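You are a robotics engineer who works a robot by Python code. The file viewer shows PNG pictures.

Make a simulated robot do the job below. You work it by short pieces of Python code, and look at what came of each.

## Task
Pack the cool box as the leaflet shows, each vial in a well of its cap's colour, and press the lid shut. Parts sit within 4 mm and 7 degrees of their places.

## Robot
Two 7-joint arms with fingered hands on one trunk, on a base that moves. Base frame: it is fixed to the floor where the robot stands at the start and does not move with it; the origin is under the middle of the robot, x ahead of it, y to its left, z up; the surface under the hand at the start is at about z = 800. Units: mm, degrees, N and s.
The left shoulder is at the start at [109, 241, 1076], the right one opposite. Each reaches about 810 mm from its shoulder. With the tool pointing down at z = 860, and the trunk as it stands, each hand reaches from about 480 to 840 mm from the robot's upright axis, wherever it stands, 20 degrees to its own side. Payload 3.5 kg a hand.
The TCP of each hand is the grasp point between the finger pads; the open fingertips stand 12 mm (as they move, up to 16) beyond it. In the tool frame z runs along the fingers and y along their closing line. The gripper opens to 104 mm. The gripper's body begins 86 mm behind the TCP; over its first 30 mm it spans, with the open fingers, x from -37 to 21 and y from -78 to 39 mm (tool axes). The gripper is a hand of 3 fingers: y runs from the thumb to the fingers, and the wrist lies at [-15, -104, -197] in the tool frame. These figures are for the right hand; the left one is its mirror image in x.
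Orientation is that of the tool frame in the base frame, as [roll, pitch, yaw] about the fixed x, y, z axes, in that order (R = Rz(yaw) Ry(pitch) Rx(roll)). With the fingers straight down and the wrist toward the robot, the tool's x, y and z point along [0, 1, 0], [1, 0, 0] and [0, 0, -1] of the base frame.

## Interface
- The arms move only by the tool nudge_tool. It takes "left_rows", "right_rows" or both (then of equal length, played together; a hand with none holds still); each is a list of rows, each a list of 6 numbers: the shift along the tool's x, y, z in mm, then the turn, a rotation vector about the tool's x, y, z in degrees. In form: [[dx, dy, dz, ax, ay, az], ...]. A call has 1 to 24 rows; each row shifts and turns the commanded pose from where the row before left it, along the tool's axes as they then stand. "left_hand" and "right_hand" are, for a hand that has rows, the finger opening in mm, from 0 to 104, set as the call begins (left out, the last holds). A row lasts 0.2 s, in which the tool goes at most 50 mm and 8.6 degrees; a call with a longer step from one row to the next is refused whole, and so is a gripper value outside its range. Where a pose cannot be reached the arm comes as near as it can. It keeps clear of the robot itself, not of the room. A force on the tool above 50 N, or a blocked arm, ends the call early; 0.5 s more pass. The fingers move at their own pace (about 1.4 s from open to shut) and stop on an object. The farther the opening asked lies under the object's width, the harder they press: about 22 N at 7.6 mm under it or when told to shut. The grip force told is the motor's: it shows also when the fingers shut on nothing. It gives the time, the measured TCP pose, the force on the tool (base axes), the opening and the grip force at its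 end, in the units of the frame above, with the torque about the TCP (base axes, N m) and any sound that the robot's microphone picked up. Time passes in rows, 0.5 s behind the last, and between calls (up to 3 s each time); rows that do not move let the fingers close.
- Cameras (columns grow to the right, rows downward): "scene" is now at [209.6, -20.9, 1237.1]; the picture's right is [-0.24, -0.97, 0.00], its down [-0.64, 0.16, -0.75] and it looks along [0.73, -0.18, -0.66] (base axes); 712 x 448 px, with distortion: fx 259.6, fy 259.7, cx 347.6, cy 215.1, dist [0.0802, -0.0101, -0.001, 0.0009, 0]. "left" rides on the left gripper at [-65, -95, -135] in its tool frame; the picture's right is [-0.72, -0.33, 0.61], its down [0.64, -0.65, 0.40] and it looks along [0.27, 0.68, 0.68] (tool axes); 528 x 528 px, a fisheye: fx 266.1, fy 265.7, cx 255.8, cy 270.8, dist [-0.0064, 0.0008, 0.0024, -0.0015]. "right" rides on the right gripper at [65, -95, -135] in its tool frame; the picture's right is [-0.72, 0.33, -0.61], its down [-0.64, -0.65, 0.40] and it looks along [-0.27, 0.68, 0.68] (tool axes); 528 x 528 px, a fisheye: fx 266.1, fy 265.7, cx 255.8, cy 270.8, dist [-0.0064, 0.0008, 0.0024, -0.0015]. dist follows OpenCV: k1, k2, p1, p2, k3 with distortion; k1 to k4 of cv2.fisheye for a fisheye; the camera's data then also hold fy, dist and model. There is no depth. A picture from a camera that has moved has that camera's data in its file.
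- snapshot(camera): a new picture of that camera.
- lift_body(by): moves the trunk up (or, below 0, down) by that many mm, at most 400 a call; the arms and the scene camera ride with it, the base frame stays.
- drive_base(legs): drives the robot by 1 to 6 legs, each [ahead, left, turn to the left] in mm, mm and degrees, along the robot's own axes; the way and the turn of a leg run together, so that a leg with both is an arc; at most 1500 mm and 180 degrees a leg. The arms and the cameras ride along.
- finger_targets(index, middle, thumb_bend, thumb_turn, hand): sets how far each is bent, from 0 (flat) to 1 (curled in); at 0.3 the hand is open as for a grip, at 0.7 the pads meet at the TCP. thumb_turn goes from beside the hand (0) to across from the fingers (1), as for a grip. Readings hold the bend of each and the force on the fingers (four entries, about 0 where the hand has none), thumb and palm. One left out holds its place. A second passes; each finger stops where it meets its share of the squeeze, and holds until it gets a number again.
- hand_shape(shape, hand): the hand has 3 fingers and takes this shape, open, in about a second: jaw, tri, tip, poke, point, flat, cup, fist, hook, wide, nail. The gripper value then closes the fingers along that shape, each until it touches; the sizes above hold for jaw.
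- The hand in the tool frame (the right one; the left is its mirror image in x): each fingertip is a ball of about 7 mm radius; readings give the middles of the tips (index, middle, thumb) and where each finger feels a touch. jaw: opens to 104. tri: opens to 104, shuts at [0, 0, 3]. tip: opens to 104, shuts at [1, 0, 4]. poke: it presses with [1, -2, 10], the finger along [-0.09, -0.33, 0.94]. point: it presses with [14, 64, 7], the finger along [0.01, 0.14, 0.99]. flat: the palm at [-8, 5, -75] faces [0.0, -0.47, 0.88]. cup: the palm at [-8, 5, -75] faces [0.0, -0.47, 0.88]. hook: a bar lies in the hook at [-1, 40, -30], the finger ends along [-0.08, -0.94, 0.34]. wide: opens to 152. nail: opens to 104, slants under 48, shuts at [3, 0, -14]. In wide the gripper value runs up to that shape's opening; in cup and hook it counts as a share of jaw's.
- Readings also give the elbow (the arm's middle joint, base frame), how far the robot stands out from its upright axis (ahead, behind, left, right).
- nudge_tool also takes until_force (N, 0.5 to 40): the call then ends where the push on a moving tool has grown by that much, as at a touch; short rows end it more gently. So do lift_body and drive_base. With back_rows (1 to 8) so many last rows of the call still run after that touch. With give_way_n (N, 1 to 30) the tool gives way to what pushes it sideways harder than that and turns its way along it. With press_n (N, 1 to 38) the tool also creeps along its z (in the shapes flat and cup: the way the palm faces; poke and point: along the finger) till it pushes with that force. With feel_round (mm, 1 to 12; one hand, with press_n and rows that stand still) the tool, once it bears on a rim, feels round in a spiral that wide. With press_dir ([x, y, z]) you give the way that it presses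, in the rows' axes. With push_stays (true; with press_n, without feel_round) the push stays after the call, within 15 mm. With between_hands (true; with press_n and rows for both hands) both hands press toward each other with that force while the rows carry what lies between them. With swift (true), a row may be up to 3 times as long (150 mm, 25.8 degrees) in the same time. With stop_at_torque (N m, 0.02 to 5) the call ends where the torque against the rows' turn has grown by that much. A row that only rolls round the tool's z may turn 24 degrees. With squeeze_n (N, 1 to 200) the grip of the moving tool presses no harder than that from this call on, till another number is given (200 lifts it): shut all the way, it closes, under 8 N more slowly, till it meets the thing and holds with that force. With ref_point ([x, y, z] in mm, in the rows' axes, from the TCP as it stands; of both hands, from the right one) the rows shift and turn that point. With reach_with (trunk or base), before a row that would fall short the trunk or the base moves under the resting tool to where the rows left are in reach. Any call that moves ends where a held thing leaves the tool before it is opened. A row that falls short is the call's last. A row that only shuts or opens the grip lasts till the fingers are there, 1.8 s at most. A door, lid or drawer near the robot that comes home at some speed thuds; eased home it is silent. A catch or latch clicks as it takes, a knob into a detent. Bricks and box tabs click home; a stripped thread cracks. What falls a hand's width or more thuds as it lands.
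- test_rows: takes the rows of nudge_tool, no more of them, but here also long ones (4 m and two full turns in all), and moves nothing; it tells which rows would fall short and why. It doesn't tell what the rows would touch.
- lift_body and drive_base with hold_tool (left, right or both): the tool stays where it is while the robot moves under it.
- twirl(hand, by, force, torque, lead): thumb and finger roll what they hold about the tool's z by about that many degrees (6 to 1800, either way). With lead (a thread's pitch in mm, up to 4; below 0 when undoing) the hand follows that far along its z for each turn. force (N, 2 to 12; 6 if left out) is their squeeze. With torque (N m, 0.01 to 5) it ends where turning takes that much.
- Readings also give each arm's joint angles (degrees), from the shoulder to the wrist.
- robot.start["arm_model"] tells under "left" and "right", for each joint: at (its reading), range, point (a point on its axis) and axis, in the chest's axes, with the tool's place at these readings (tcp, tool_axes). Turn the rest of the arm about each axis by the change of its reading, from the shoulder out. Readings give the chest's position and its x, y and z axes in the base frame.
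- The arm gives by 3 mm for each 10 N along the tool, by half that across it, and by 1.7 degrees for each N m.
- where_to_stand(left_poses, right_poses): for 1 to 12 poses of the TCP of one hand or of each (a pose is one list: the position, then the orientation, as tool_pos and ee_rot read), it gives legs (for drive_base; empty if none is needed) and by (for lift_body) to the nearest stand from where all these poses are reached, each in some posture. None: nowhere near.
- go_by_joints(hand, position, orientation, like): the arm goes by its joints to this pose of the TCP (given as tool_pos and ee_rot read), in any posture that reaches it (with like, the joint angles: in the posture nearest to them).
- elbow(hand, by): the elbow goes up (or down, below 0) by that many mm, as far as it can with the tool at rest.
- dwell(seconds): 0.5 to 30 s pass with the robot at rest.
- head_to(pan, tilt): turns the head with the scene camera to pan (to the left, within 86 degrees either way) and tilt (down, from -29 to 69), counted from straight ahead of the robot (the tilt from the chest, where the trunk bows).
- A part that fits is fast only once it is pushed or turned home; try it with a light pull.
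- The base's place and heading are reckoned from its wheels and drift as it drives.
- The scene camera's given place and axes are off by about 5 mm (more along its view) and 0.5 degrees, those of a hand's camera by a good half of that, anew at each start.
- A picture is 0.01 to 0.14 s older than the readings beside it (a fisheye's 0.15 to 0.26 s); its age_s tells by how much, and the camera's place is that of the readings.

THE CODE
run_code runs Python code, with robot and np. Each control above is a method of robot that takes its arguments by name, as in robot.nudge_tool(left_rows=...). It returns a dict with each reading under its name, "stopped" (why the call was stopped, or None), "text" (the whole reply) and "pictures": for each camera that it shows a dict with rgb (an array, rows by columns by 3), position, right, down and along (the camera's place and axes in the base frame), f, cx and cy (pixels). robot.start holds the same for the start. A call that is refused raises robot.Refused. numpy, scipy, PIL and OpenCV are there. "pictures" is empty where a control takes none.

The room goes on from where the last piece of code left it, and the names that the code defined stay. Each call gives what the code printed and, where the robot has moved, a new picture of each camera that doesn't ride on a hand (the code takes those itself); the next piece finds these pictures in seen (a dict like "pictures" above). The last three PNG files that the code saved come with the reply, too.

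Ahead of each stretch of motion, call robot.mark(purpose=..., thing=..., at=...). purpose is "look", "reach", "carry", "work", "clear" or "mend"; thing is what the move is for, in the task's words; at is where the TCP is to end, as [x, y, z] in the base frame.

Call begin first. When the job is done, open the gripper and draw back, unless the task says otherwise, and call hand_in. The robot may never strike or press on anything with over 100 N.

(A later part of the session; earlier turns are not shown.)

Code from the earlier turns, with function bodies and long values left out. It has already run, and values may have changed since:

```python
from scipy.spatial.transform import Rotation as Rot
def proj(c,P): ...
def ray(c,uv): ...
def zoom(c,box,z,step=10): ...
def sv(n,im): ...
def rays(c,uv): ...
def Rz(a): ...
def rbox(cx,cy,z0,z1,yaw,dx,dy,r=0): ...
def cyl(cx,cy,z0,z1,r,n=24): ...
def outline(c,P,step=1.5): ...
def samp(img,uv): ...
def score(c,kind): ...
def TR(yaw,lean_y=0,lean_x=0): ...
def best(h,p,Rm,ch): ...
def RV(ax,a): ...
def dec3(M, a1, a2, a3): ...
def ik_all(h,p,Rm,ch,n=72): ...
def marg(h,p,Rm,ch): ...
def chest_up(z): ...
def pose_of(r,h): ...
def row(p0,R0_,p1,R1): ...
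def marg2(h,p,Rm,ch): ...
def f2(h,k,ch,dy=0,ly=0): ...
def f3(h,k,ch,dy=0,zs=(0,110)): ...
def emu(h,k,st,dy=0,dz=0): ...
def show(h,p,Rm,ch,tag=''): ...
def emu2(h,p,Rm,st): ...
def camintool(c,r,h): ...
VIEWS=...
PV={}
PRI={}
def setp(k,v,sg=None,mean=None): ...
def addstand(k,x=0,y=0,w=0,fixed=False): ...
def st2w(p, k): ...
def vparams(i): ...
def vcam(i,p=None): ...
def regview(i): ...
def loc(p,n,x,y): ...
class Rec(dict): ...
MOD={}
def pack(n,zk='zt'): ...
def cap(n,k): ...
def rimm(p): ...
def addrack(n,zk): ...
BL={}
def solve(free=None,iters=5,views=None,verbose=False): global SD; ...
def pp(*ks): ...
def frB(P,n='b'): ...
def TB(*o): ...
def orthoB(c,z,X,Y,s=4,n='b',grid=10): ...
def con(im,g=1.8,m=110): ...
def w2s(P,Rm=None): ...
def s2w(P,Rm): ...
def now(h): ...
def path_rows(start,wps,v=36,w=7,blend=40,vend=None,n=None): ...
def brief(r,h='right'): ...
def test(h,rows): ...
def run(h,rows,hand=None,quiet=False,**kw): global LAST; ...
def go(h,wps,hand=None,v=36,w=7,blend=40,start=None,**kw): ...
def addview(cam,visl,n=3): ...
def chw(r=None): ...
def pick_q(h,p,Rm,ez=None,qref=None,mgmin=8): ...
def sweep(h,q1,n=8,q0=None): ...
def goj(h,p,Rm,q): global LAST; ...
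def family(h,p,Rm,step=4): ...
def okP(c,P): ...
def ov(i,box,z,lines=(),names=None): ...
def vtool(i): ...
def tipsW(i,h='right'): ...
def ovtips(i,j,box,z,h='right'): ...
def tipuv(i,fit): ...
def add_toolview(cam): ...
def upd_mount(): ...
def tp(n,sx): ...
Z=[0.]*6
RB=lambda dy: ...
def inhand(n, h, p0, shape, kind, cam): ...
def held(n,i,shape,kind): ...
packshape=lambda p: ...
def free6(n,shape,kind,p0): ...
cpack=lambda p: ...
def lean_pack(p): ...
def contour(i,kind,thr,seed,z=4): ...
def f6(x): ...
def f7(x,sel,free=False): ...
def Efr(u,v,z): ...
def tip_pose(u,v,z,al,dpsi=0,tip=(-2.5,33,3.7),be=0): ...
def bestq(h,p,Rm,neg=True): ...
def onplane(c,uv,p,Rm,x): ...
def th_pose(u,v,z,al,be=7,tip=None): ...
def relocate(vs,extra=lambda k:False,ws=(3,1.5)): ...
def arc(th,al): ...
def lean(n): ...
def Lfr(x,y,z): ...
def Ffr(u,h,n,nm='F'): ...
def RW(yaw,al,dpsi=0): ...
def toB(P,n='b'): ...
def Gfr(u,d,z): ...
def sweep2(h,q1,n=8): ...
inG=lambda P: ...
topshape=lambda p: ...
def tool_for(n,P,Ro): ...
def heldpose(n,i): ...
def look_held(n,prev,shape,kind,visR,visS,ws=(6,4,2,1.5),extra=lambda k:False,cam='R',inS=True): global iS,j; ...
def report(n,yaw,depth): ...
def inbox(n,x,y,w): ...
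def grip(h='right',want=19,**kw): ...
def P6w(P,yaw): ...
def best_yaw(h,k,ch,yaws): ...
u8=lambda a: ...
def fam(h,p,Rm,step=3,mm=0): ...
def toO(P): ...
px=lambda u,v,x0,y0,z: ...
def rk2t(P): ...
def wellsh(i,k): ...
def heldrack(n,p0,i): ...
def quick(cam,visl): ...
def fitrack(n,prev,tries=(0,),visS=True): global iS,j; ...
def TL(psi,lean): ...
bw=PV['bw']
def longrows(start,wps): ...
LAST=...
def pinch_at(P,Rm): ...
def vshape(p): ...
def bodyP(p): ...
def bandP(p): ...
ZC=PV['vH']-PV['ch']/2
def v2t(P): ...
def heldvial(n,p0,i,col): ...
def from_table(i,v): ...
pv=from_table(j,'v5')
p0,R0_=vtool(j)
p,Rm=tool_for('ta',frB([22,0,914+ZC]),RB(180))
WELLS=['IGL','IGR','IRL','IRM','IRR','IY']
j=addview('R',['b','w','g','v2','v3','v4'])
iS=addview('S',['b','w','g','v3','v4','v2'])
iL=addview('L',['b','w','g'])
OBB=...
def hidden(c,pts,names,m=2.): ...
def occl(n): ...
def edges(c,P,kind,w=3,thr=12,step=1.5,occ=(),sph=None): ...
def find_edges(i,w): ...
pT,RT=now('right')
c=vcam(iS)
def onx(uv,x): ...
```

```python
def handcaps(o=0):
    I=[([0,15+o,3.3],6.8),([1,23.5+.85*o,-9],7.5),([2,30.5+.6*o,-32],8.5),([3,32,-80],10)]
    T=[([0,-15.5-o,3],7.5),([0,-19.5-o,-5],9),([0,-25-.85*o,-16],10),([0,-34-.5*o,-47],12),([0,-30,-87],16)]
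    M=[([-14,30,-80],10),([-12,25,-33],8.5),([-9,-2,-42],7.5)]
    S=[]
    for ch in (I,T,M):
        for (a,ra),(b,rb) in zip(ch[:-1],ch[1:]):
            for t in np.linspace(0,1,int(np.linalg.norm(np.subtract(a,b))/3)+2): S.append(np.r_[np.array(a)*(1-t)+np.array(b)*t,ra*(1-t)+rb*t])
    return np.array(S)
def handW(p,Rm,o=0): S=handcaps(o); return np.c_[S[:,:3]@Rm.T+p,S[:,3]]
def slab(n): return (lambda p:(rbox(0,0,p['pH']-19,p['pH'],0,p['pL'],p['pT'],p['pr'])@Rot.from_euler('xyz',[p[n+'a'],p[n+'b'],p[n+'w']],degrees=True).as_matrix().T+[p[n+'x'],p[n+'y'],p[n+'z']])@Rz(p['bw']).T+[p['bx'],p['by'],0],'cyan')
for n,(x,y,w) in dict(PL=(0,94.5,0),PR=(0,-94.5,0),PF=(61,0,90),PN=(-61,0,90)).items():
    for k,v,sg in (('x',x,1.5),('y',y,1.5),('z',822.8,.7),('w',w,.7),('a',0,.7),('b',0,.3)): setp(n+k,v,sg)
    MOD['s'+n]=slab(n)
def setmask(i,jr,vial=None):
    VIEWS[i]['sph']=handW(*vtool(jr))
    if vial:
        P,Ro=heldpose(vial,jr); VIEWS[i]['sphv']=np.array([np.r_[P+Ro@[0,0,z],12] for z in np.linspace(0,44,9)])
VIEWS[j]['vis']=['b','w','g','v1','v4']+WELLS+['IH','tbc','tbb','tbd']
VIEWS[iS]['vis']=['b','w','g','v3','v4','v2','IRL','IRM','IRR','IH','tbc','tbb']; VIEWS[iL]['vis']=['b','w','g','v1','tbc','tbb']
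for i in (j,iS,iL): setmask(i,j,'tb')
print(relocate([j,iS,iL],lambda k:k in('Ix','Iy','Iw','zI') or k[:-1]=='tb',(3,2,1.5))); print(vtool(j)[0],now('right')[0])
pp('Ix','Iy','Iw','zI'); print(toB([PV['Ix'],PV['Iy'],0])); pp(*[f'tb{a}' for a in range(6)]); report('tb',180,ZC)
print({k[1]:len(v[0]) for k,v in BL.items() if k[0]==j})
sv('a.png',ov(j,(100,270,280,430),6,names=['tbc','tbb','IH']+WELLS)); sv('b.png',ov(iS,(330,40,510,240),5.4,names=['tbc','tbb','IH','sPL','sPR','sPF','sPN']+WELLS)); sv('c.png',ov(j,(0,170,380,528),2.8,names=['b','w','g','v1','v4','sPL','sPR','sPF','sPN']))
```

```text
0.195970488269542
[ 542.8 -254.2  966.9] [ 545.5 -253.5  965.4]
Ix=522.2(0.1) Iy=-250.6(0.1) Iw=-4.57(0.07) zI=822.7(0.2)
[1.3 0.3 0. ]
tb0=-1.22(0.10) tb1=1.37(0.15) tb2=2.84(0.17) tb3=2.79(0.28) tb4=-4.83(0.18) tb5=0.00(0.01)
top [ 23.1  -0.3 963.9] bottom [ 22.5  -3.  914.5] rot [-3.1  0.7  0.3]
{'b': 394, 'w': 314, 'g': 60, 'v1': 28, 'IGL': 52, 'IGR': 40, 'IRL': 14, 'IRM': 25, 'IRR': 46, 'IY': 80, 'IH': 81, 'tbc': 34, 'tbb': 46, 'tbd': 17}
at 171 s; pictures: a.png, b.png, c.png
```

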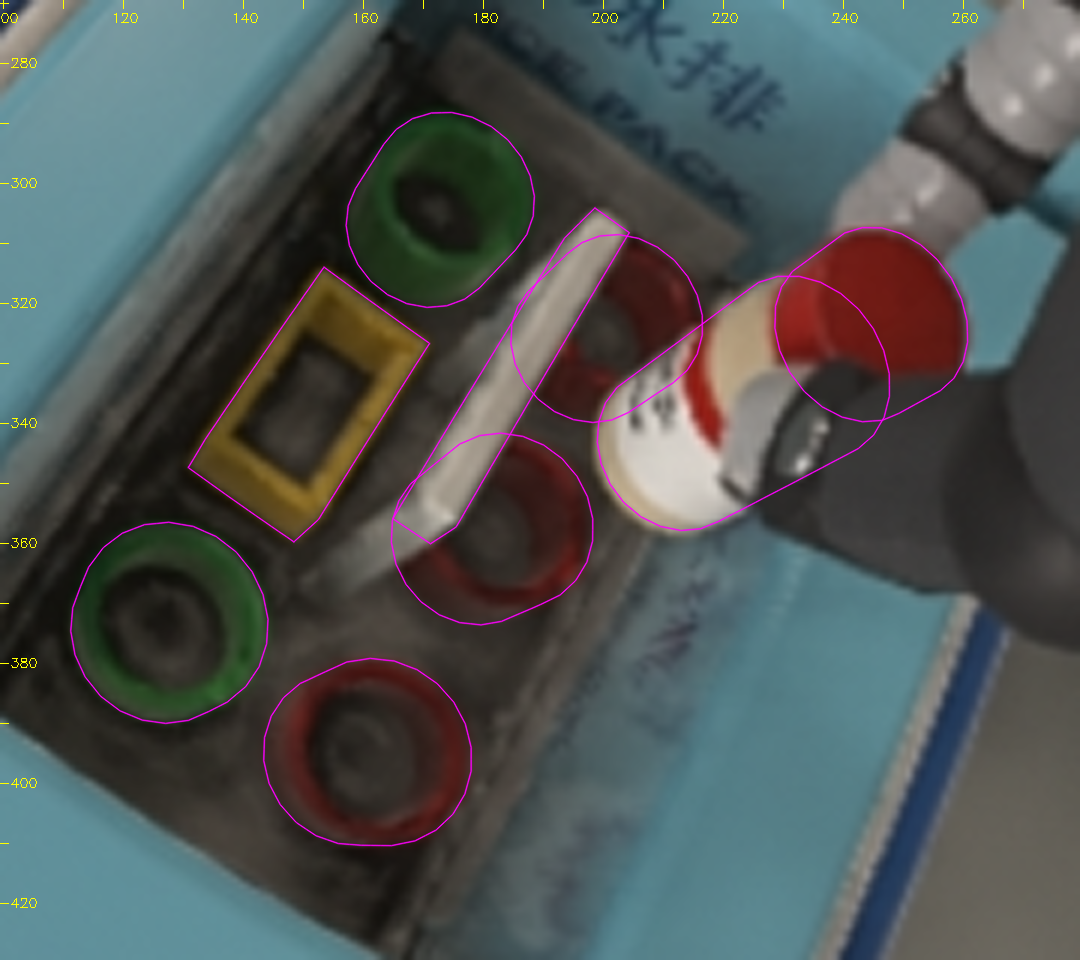

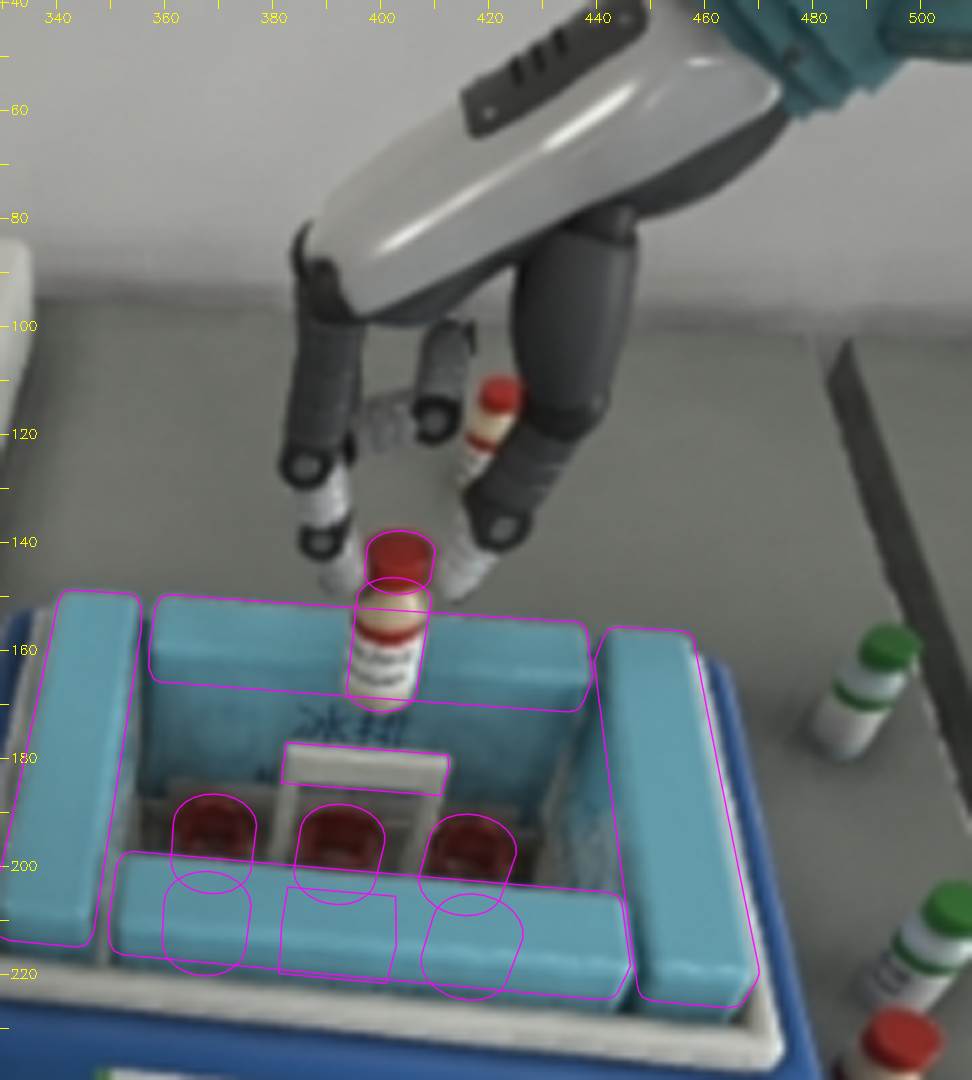

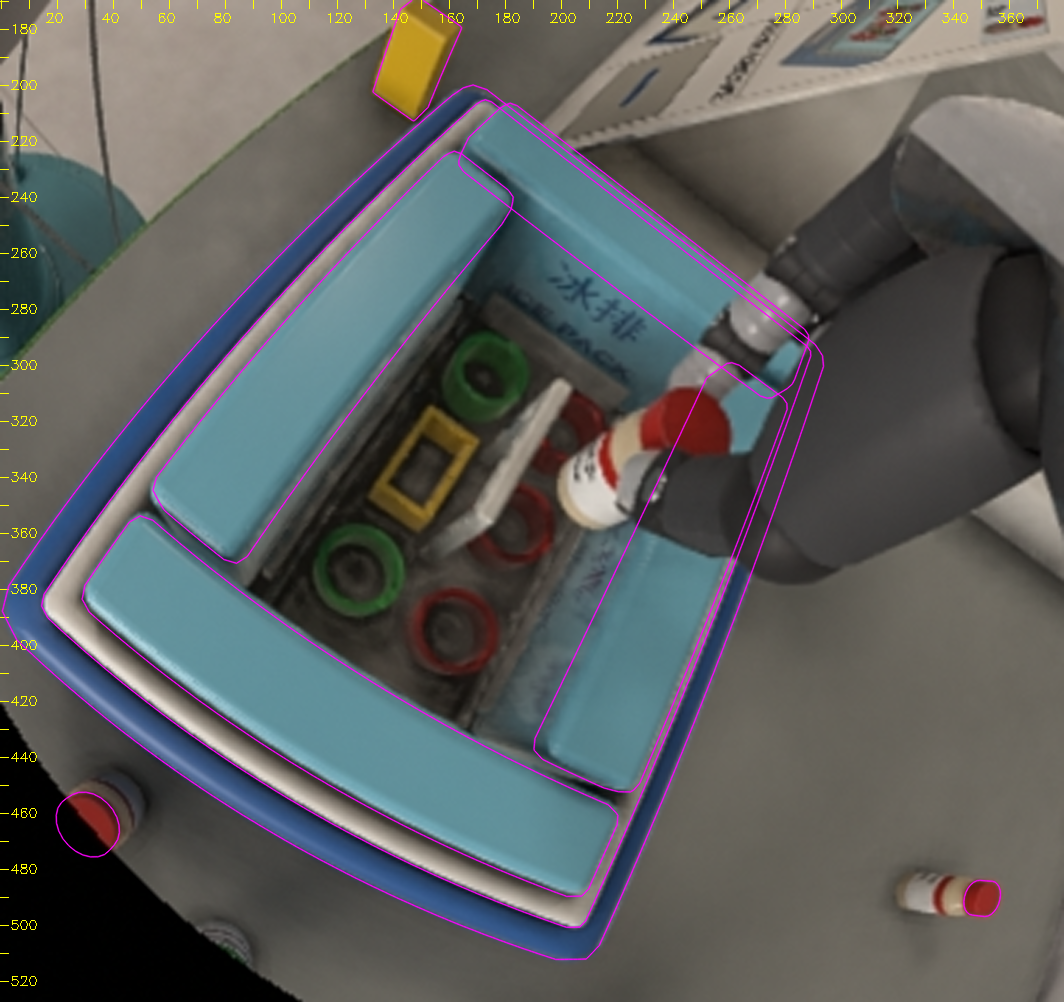

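```python
def heldvial(n,p0,i,col,sg=(.5,.5,.5,1.2,2,.01)):
    for a in range(6): setp(f'{n}{a}',p0[a],sg[a])
    MOD[n+'c']=held(n,i,lambda p:v2t(cyl(0,0,p['vH']-p['ch'],p['vH'],p['cr'])),col)
    MOD[n+'b']=held(n,i,lambda p:v2t(bodyP(p)),'white'); MOD[n+'d']=held(n,i,lambda p:v2t(bandP(p)),col)
def toI(P): return (np.array(P,float)-[PV['Ix'],PV['Iy'],0])@Rz(PV['Iw'])
def frI(P): return np.array(P,float)@Rz(PV['Iw']).T+[PV['Ix'],PV['Iy'],0]
def vrep(n):
    P,Ro=heldpose(n,j); print('cap',np.round(toI(P),1),'bottom',np.round(toI(P+Ro@[0,0,ZC]),1),'| vtool-read',np.round(vtool(j)[0]-now('right')[0],1),end=' | '); pp(*[f'{n}{a}' for a in range(5)])
for a in range(6): PRI[f'tb{a}']=(pv[a],(.3,.3,.3,.6,.8,.01)[a])
relocate([j,iS,iL],lambda k:k in('Ix','Iy','Iw','zI') or k[:-1]=='tb',(2,1.5)); vrep('tb'); pp('Ix','Iy','Iw','zI')
def vtarget(n,x,y,zb,psi): return tool_for(n,frI([x,y,zb+ZC]),TR(psi))
go('right',[vtarget('tb',21.5,0,890,175.3),vtarget('tb',19,0,853,175.3)],v=12,w=3,blend=10,start=vtool(j))
```

```text
cap [ 21.5  -1.2 964.4] bottom [ 21.2  -2.6 914.8] | vtool-read [-2.7 -0.7  1.3] | tb0=-0.91(0.09) tb1=0.73(0.12) tb2=2.30(0.14) tb3=1.33(0.25) tb4=-5.24(0.18)
Ix=522.2(0.1) Iy=-250.6(0.1) Iw=-4.56(0.07) zI=822.7(0.2)
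8 rows: every row is in reach
t 172.9 stop: None | W [ 541.8 -251.3  903.7] [178.3  -5.  175.3] F [-0.2, 0.7, -0.6] T [-0.03, 0.01, -0.03] w 14.2 g 7.2
   tips [[0.1, 15.0, 3.3], [-9.0, -3.2, -57.9], [-0.4, -14.9, 3.3]] ff [6.4, 0.1, 0.0, 0.0, 6.4, 0.2] q [124.6, 53.3, -114.5, 103.2, 125.9, -48.1, -35.0] elb [402.2, -590.1, 1138.7]
   > right_touch: [[-0.7, 10.2, 4.4], -, [-1.1, -9.3, 2.7]]
   > right joints allow a turn about the tool's z of: [210.0, -150.0]
at 173 s; pictures: scene
```

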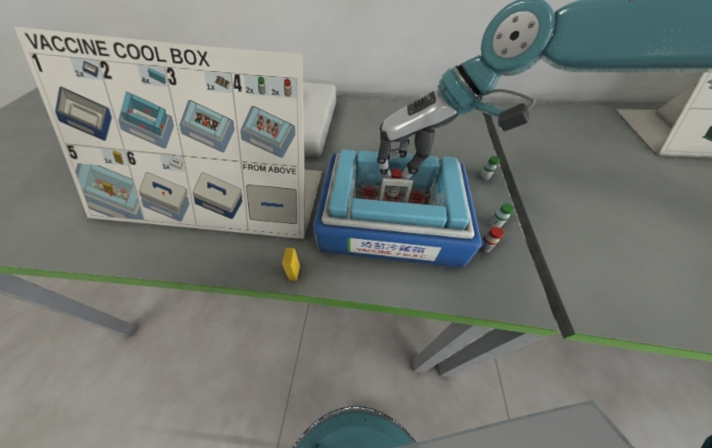

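```python
SEATED=[]
def look_vial(n,prev,col,table,ws=(3,2,1.5),sg=(.4,.4,.4,1.2,2,.01),show=True):
    global j,iS
    j=addview('R',['b','w']+table+WELLS+['IH']+SEATED); iS=addview('S',['b','w','g']+table)
    heldvial(n,prev,j,col,sg); VIEWS[j]['vis']+=[n+'c',n+'b',n+'d']; VIEWS[iS]['vis']+=[n+'c',n+'b']
    for i in (j,iS): setmask(i,j,n)
    e=relocate([j,iS],lambda k:k[:-1]==n,ws); vrep(n); print(round(e,2),{k[1]:len(v[0]) for k,v in BL.items() if k[0]==j})
    return [PV[f'{n}{a}'] for a in range(6)]
def ring(x,y,z,r): a=np.linspace(0,2*np.pi,25); return frI(np.c_[x+r*np.cos(a),y+r*np.sin(a),np.full(25,z)])
pv=look_vial('tc',pv,'red',['v1','v2','v3','v4'])
sv('a.png',np.concatenate([ov(j,(140,280,280,420),5,names=['tcc','tcb','IH']+WELLS,lines=[ring(19,0,848.1,12)]),con(zoom(vcam(j),(140,280,280,420),5),2,80)],1)); sv('b.png',ov(iS,(330,80,510,240),5.4,names=['tcc','tcb','IH']+WELLS))
```

```text
cap [ 20.8   1.8 901.9] bottom [ 18.9   2.3 852.4] | vtool-read [0.2 0.1 0.6] | tc0=-1.16(0.11) tc1=0.74(0.16) tc2=2.34(0.19) tc3=1.10(0.32) tc4=-2.94(0.33)
0.23 {'b': 223, 'w': 161, 'v1': 30, 'IGL': 50, 'IGR': 55, 'IRM': 20, 'IRR': 65, 'IY': 103, 'IH': 107, 'tcc': 27, 'tcb': 9, 'tcd': 6}
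at 173 s; pictures: a.png, b.png
```

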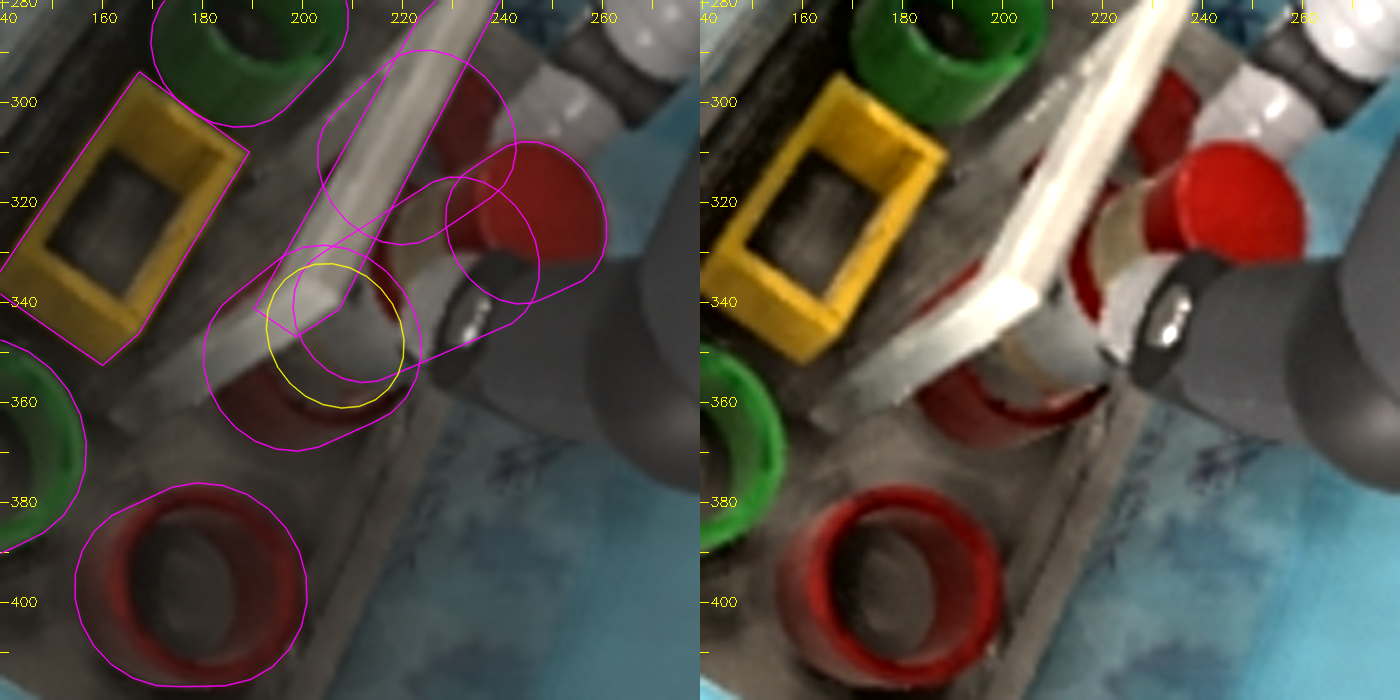

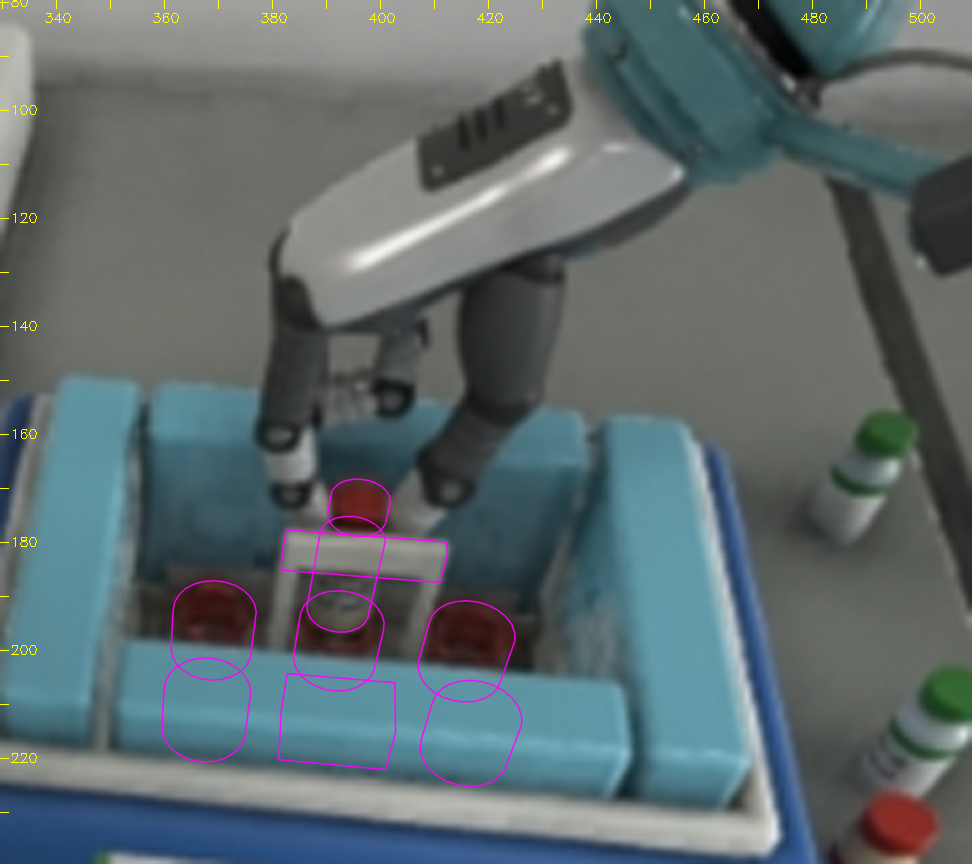

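```python
for n in ('ta','tb','tc'): vrep(n)
MOD['tac']=held('ta',j,lambda p:v2t(cyl(0,0,p['vH']-p['ch'],p['vH'],p['cr'])),'red'); MOD['tab']=held('ta',j,lambda p:v2t(bodyP(p)),'white'); MOD['tad']=held('ta',j,lambda p:v2t(bandP(p)),'red')
c=vcam(j); c2=dict(c); c2['rgb']=con(c['rgb'],2.2,75); keep=VIEWS[j]['c0']['rgb']; VIEWS[j]['c0']['rgb']=c2['rgb']
sv('a.png',ov(j,(170,295,270,380),10,names=['tac','tab','tad'],lines=[ring(19,0,848.1,12.3),ring(19,0,848.1,15.1)]));sv('b.png',ov(j,(145,365,215,425),10,names=[],lines=[ring(19,-46,848.1,12.3),ring(19,-46,848.1,15.1),ring(19,-46,826,12)])); VIEWS[j]['c0']['rgb']=keep
```

```text
cap [ 20.2   0.9 901.9] bottom [ 20.4   2.3 852.4] | vtool-read [0.2 0.1 0.6] | ta0=-0.56(0.00) ta1=-0.11(0.00) ta2=2.36(0.00) ta3=0.09(0.00) ta4=-5.34(0.00)
cap [ 20.5   1.8 902. ] bottom [ 20.6   2.  852.4] | vtool-read [0.2 0.1 0.6] | tb0=-0.91(0.00) tb1=0.73(0.00) tb2=2.30(0.00) tb3=1.33(0.00) tb4=-5.24(0.00)
cap [ 20.8   1.8 901.9] bottom [ 18.9   2.3 852.4] | vtool-read [0.2 0.1 0.6] | tc0=-1.16(0.11) tc1=0.74(0.16) tc2=2.34(0.19) tc3=1.10(0.32) tc4=-2.94(0.33)
at 173 s; pictures: a.png, b.png
```

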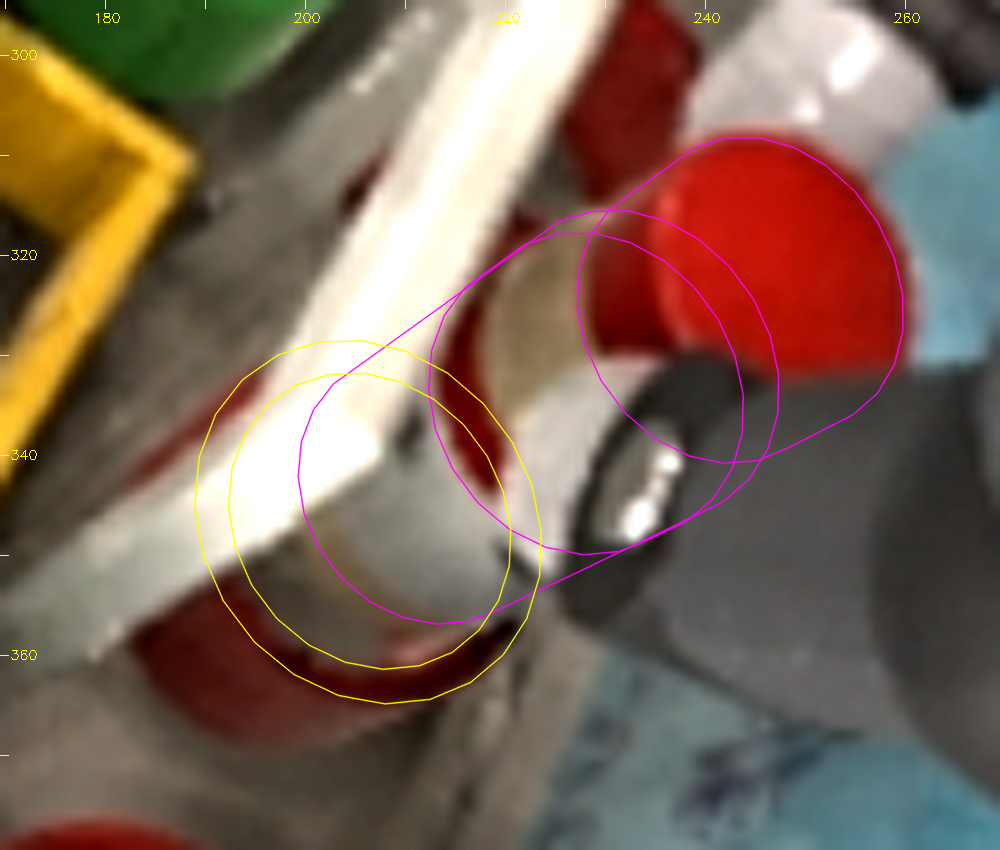

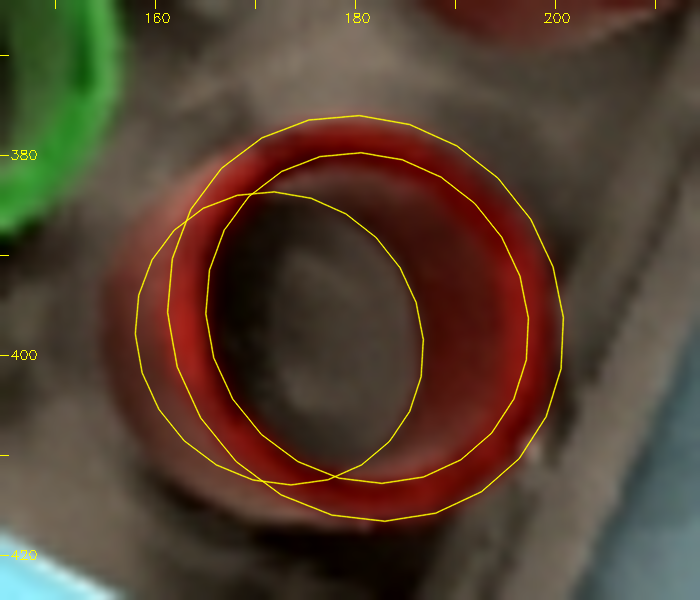

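```python
for a,v in enumerate([-0.85,0.2,2.35,0.4,-5.0,0]): PV[f'td{a}']=v
go('right',[vtarget('td',19,0,851,175.3),vtarget('td',19,0,824,175.3)],v=3.2,w=1.5,blend=1,start=vtool(j),until_force=2.5)
```

```text
12 rows: every row is in reach
t 175.8 stop: stopped in row 12 (right hand): the force on the tool changed by as much as was asked; the commanded pose now lies on the row's line, as far along as the tool got | W [ 540.9 -252.2  879. ] [179.8  -4.9 175. ] F [-0.9, 0.1, 2.2] T [-0.01, 0.02, -0.02] w 14.5 g 6.9
   tips [[1.1, 14.6, 4.0], [-9.0, -3.2, -57.9], [0.9, -16.7, 2.8]] ff [6.7, 0.1, 0.1, 0.0, 6.8, 0.1] q [122.0, 52.7, -115.3, 103.4, 123.2, -46.2, -34.6] elb [407.6, -584.9, 1130.5]
   > right_touch: [[0.1, 9.5, 3.6], -, [-0.4, -10.1, 3.0]]
   > right joints allow a turn about the tool's z of: [200.0, -150.0]
   > stopped in row 12 (right hand): the force on the tool changed by as much as was asked; the commanded pose now lies on the row's line, as far along as the tool got
at 176 s; pictures: scene
```

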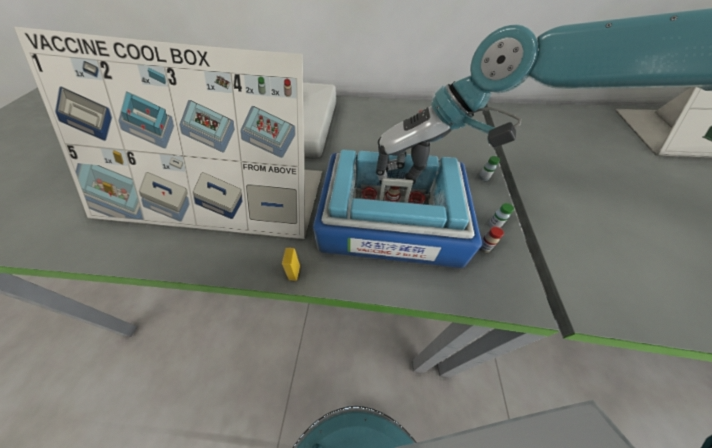

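```python
robot.mark(purpose='clear',thing='red vial',at=[541,-252,940])
run('right',[Z,Z],hand=31)
def sdbox(P,ce,h,r=0):
    q=np.abs(P-np.array(ce))-(np.array(h)-r); return np.linalg.norm(np.maximum(q,0),axis=1)+np.minimum(q.max(1),0)-r
def clearI(p,Rm,o,extra=()):
    S=handW(p,Rm,o); P=toB(S[:,:3]); out={}
    for n,(ce,h) in OBB.items():
        if n=='box': continue
        out[n]=(sdbox(P,ce,h,4.6 if n[0]=='P' else 0)-S[:,3]).min()
    return out
for nm,(x,y),psis,sg in [('FL',(19,46),range(200,240,4),1),('FR',(19,-46),range(122,162,4),1),('NL',(-19,46),range(122,162,4),-1),('NR',(-19,-46),range(200,240,4),-1)]:
    for lean in (0,8,14,20,26):
        res=[]
        for psi in psis:
            p,Rm=pinch_at(frI([x,y,877]),TL(psi+bw,sg*lean)); c=clearI(p,Rm,4); k=min(c,key=c.get); res.append((round(c[k],1),psi,k))
        print(nm,lean,max(res))
```

```text
t 177.4 stop: None | W [ 540.9 -252.1  878.6] [179.8  -4.9 175. ] F [-0.3, 0.1, 0.0] T [0.03, 0.0, -0.01] w 28.0 g 0.0
   tips [[0.0, 23.3, 3.2], [-9.4, -3.8, -48.8], [0.2, -22.6, 3.1]] ff [0.0, 0.0, 0.0, 0.1, 0.0, 0.1] q [121.9, 52.7, -115.3, 103.4, 123.2, -46.2, -34.6] elb [407.6, -584.9, 1130.5]
   > right joints allow a turn about the tool's z of: [200.0, -150.0]
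FL 0 (np.float64(-1.2), 212, 'PF')
FL 8 (np.float64(1.6), 212, 'PL')
FL 14 (np.float64(3.0), 212, 'PL')
FL 20 (np.float64(4.5), 212, 'PL')
FL 26 (np.float64(5.9), 212, 'PL')
FR 0 (np.float64(-1.8), 142, 'PF')
FR 8 (np.float64(1.5), 142, 'PF')
FR 14 (np.float64(3.3), 142, 'PR')
FR 20 (np.float64(5.0), 142, 'PR')
FR 26 (np.float64(6.0), 142, 'PF')
NL 0 (np.float64(-0.6), 142, 'PN')
NL 8 (np.float64(2.4), 142, 'PN')
NL 14 (np.float64(4.5), 142, 'PL')
NL 20 (np.float64(3.9), 146, 'IH')
NL 26 (np.float64(2.3), 154, 'PL')
NR 0 (np.float64(-0.4), 220, 'PN')
NR 8 (np.float64(2.6), 220, 'PN')
NR 14 (np.float64(2.6), 224, 'IH')
NR 20 (np.float64(0.6), 232, 'IH')
NR 26 (np.float64(-2.0), 236, 'IH')
at 177 s; pictures: scene
```

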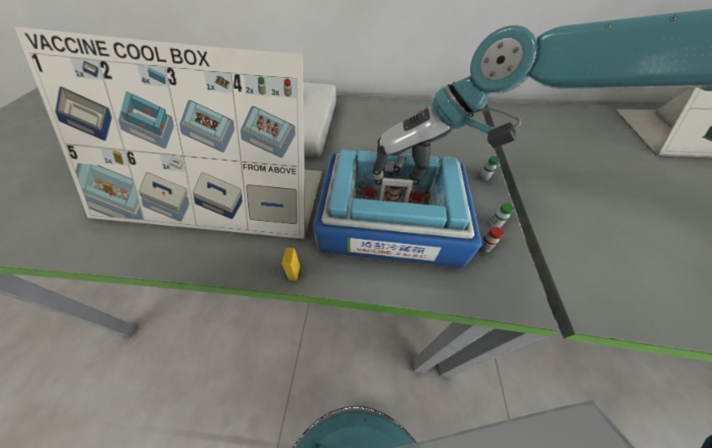

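```python
def clearT(p,Rm,o,skip=''):
    S=handW(p,Rm,o); P=toB(S[:,:3]); out={}
    for n,(ce,h) in {**OBB,'rim':([0,0,850],[87.4,121,38.6])}.items(): out[n]=(sdbox(P,ce,h)-S[:,3]).min()
    for v in TABLE:
        if v!=skip: out[v]=(sdbox(S[:,:3],[PV[v+'x'],PV[v+'y'],826.7],[11,11,26.8],8)-S[:,3]).min()
    k=min(out,key=out.get); return round(out[k],1),k
TABLE=['v1','v2','v3','v4']
for psi in (207,215,225,235):
    p,Rm=pinch_at([PV['v4x'],PV['v4y'],849.3],TL(psi,20)); b=bestq('right',p,Rm); print(psi,clearT(p,Rm,9,'v4'),np.round(b[0]),round(b[1]),round(b[3]))
p0,R0_=now('right')
Rp=TL(215,20); pg,_=pinch_at([PV['v4x'],PV['v4y'],849.3],Rp); pl,Rl=pinch_at(frI([19,46,877]),TL(212+bw,20))
W=[(p0+[0,0,70],R0_),(pg+[0,0,100],Rp),(pg+[0,0,30],Rp)]
print(test('right',longrows((p0,R0_),W+[(pg,Rp),(pg+[0,0,125],Rp),(pl+[0,0,95],Rl),(pl,Rl)])))
j=addview('R',['b','w']+WELLS+['IH']); setmask(j,j); relocate([j])
for k,v in (('S5x',19),('S5y',0),('S5z',827)): setp(k,v,2)
def seated(n,col): MOD['V'+n]=(lambda p:frI(cyl(p[f'S{n}x'],p[f'S{n}y'],p[f'S{n}z']+p['vH']-p['ch'],p[f'S{n}z']+p['vH'],p['cr'])),col)
seated('5','red'); sv('a.png',ov(j,(140,260,300,420),6,names=['V5','IH']+WELLS))
```

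```text
207 (np.float64(6.8), 'box') [  14.  109.  -20.  125.  142.  -43. -110.] 19 321
215 (np.float64(10.3), 'box') [   8.  106.  -12.  121.  141.  -51. -114.] 23 336
225 (np.float64(14.7), 'box') [  -7.   99.    8.  117.  135.  -63. -115.] 27 353
235 (np.float64(16.9), 'v3') [ 115.   84. -109.  113.  130.  -76. -117.] 31 368
7 rows: every row is in reach
True
at 177 s; pictures: scene, a.png
```

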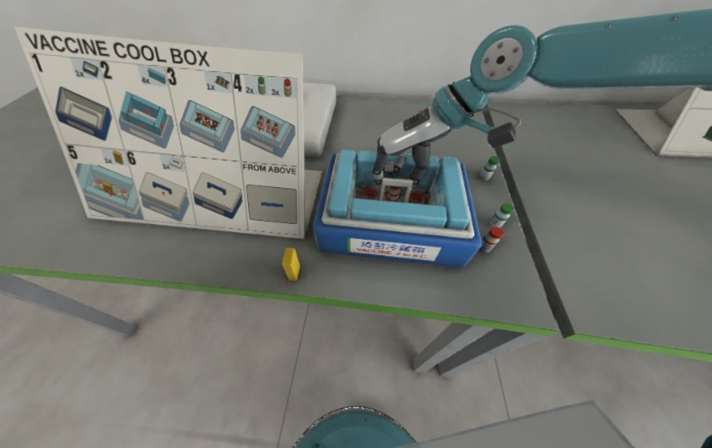

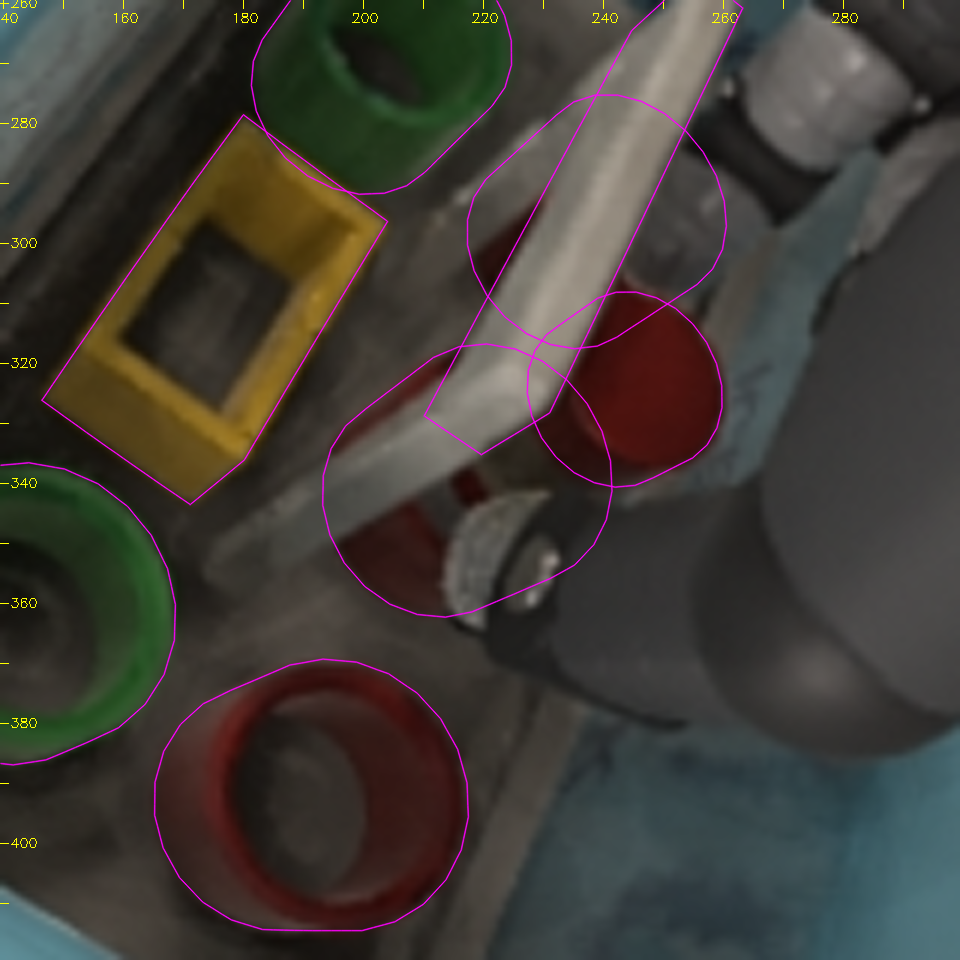

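```python
def poses_of(start,rows):
    p,Rm=np.array(start[0],float),start[1]; out=[]
    for r in rows: p=p+Rm@np.array(r[:3]); Rm=Rm@Rot.from_rotvec(np.radians(r[3:])).as_matrix(); out.append((p,Rm))
    return out
def chk(start,rows,o,skip=''):
    c=[clearT2(p,Rm,o,skip) for p,Rm in poses_of(start,rows)]; print([f'{a:.0f}{k}' for a,k in c]); return min(a for a,k in c)
def clearT2(p,Rm,o,skip=''):
    S=handW(p,Rm,o); P=toB(S[:,:3]); out={}
    inside=(np.abs(P[:,0])<60)&(np.abs(P[:,1])<95)
    for n,(ce,h) in {**OBB,'rim':([0,0,850],[87.4,121,38.6])}.items():
        d=sdbox(P,ce,h,4.6 if n[0]=='P' else 0)-S[:,3]
        if n in('box','rim'): d=np.where(inside,999,d)
        out[n]=d.min()
    for v in TABLE:
        if v!=skip: out[v]=(sdbox(S[:,:3],[PV[v+'x'],PV[v+'y'],826.7],[11,11,26.8],8)-S[:,3]).min()
    k=min(out,key=out.get); return out[k],k
SEATED=['V5']; PC=np.array([0.3,-0.3,3.0])
Rp=TL(220,20); pg,_=pinch_at([PV['v4x'],PV['v4y'],849.2],Rp)
st=now('right')
rows=path_rows(st,[(st[0]+[0,0,72],st[1]),(pg+[0,0,98],Rp),(pg,Rp)],v=26,w=7,blend=[28,40])
m=chk(st,rows,8,'v4')
robot.mark(purpose='reach',thing='red vial',at=[float(x) for x in pg])
if m>2 and test('right',rows): run('right',rows)
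```

```text
['8p2', '9IH', '21IH', '34IH', '35IH', '32PR', '31PR', '34PR', '33PR', '38PR', '42PR', '38box', '20box', '13box', '13box', '13box']
16 rows: every row is in reach
t 181.1 stop: None | W [ 455.8 -420.3  851.4] [ 179.7   20.1 -140. ] F [-0.5, -0.3, 0.1] T [-0.01, 0.01, 0.01] w 27.8 g 0.0
   tips [[0.0, 23.3, 3.2], [-8.7, -4.2, -48.0], [0.2, -22.6, 3.1]] ff [0.0, 0.0, 0.0, 0.1, 0.1, 0.0] q [113.6, 90.3, -108.0, 118.9, 126.0, -66.6, -105.0] elb [261.2, -704.5, 1079.0]
   > right joints allow a turn about the tool's z of: [70.0, -130.0]
at 181 s; pictures: scene
```

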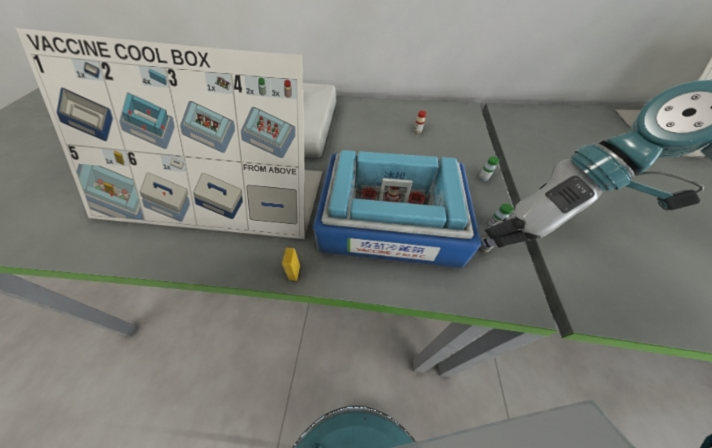

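```python
def look_pick(v,others):
    global j
    j=addview('R',['b',v,v+'b',v+'d']+others,n=3); 
    VIEWS[j]['sph']=handW(*now('right'),8)
    VIEWS[j]['vis']=[v,v+'b',v+'d']+others+['b']
    relocate([j],ws=(4,2,1.5)); pv=from_table(j,v); print('vial in tool',np.round(pv,1),'by reading',np.round(now('right')[1].T@(np.array([PV[v+'x'],PV[v+'y'],PV['zt']+ZC])-now('right')[0]),1),{k[1]:len(x[0]) for k,x in BL.items() if k[0]==j}); return pv
pv=look_pick('v4',['v3','v2'])
sv('a.png',ov(j,(120,200,400,480),4))
```

```text
vial in tool [-0.5 -1.3  1.2  0.3 20.1 -0. ] by reading [-0.7 -0.7  2.3] {'v4': 39, 'v4b': 64, 'v4d': 16, 'v3': 56, 'b': 140}
at 181 s; pictures: a.png
```

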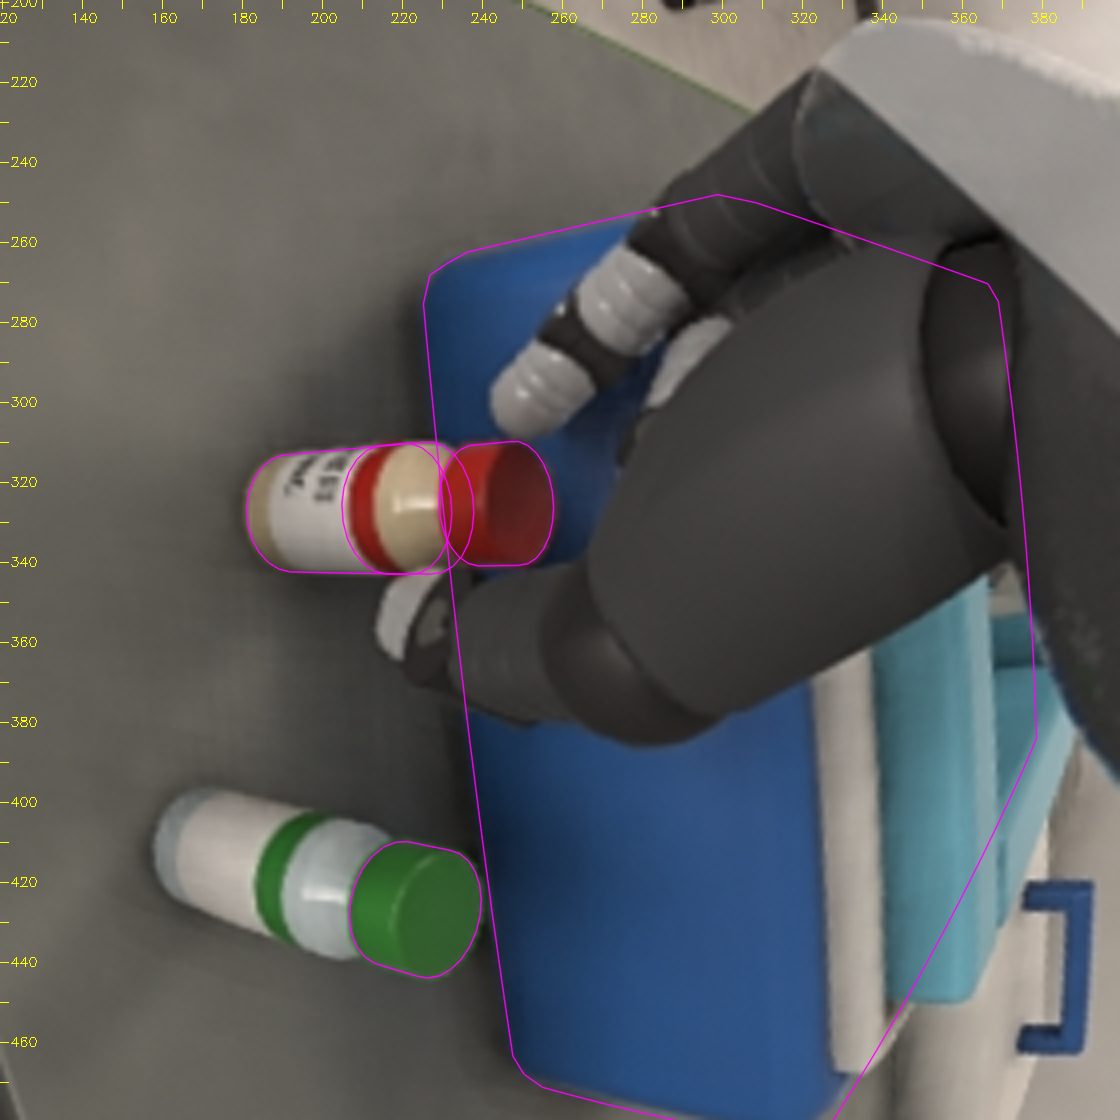

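```python
def pinch(pv,v,others,sq=7):
    rd=now('right')[1].T@(np.array([PV[v+'x'],PV[v+'y'],PV['zt']+ZC])-now('right')[0])
    d=(.65*np.array(pv[:3])+.35*rd)-[0.1,-0.2,3.0]; print('trim',np.round(d,1))
    run('right',[list(map(float,d))+[0,0,0],Z,Z,Z],hand=0,squeeze_n=sq)
    if LAST['right_finger_force']<sq-1.5: run('right',[Z,Z])
    return look_pick(v,others)
pv=pinch(pv,'v4',['v3'])
sv('a.png',ov(j,(150,250,330,430),6))
```

```text
trim [-0.6 -0.9 -1.4]
t 182.4 stop: None | W [ 455.8 -419.3  852.6] [ 179.7   20.1 -140.1] F [-0.4, 0.2, -0.1] T [0.0, 0.03, 0.01] w 14.3 g 7.1
   tips [[-0.6, 13.5, 4.4], [-9.0, -3.0, -52.5], [0.6, -16.0, 3.3]] ff [6.7, 0.0, 0.0, 0.0, 6.6, 0.0] q [113.7, 90.1, -107.9, 118.7, 126.1, -66.8, -105.0] elb [260.6, -700.5, 1077.8]
   > right_touch: [[0.4, 8.4, 4.6], -, [1.0, -10.3, 3.8]]
   > right joints allow a turn about the tool's z of: [70.0, -130.0]
vial in tool [ 0.2 -0.6  2.4  0.3 20.2 -0. ] by reading [ 0.3 -1.5  3.2] {'v4': 36, 'v4b': 55, 'v4d': 27, 'v3': 56, 'b': 147}
at 182 s; pictures: scene, a.png
```

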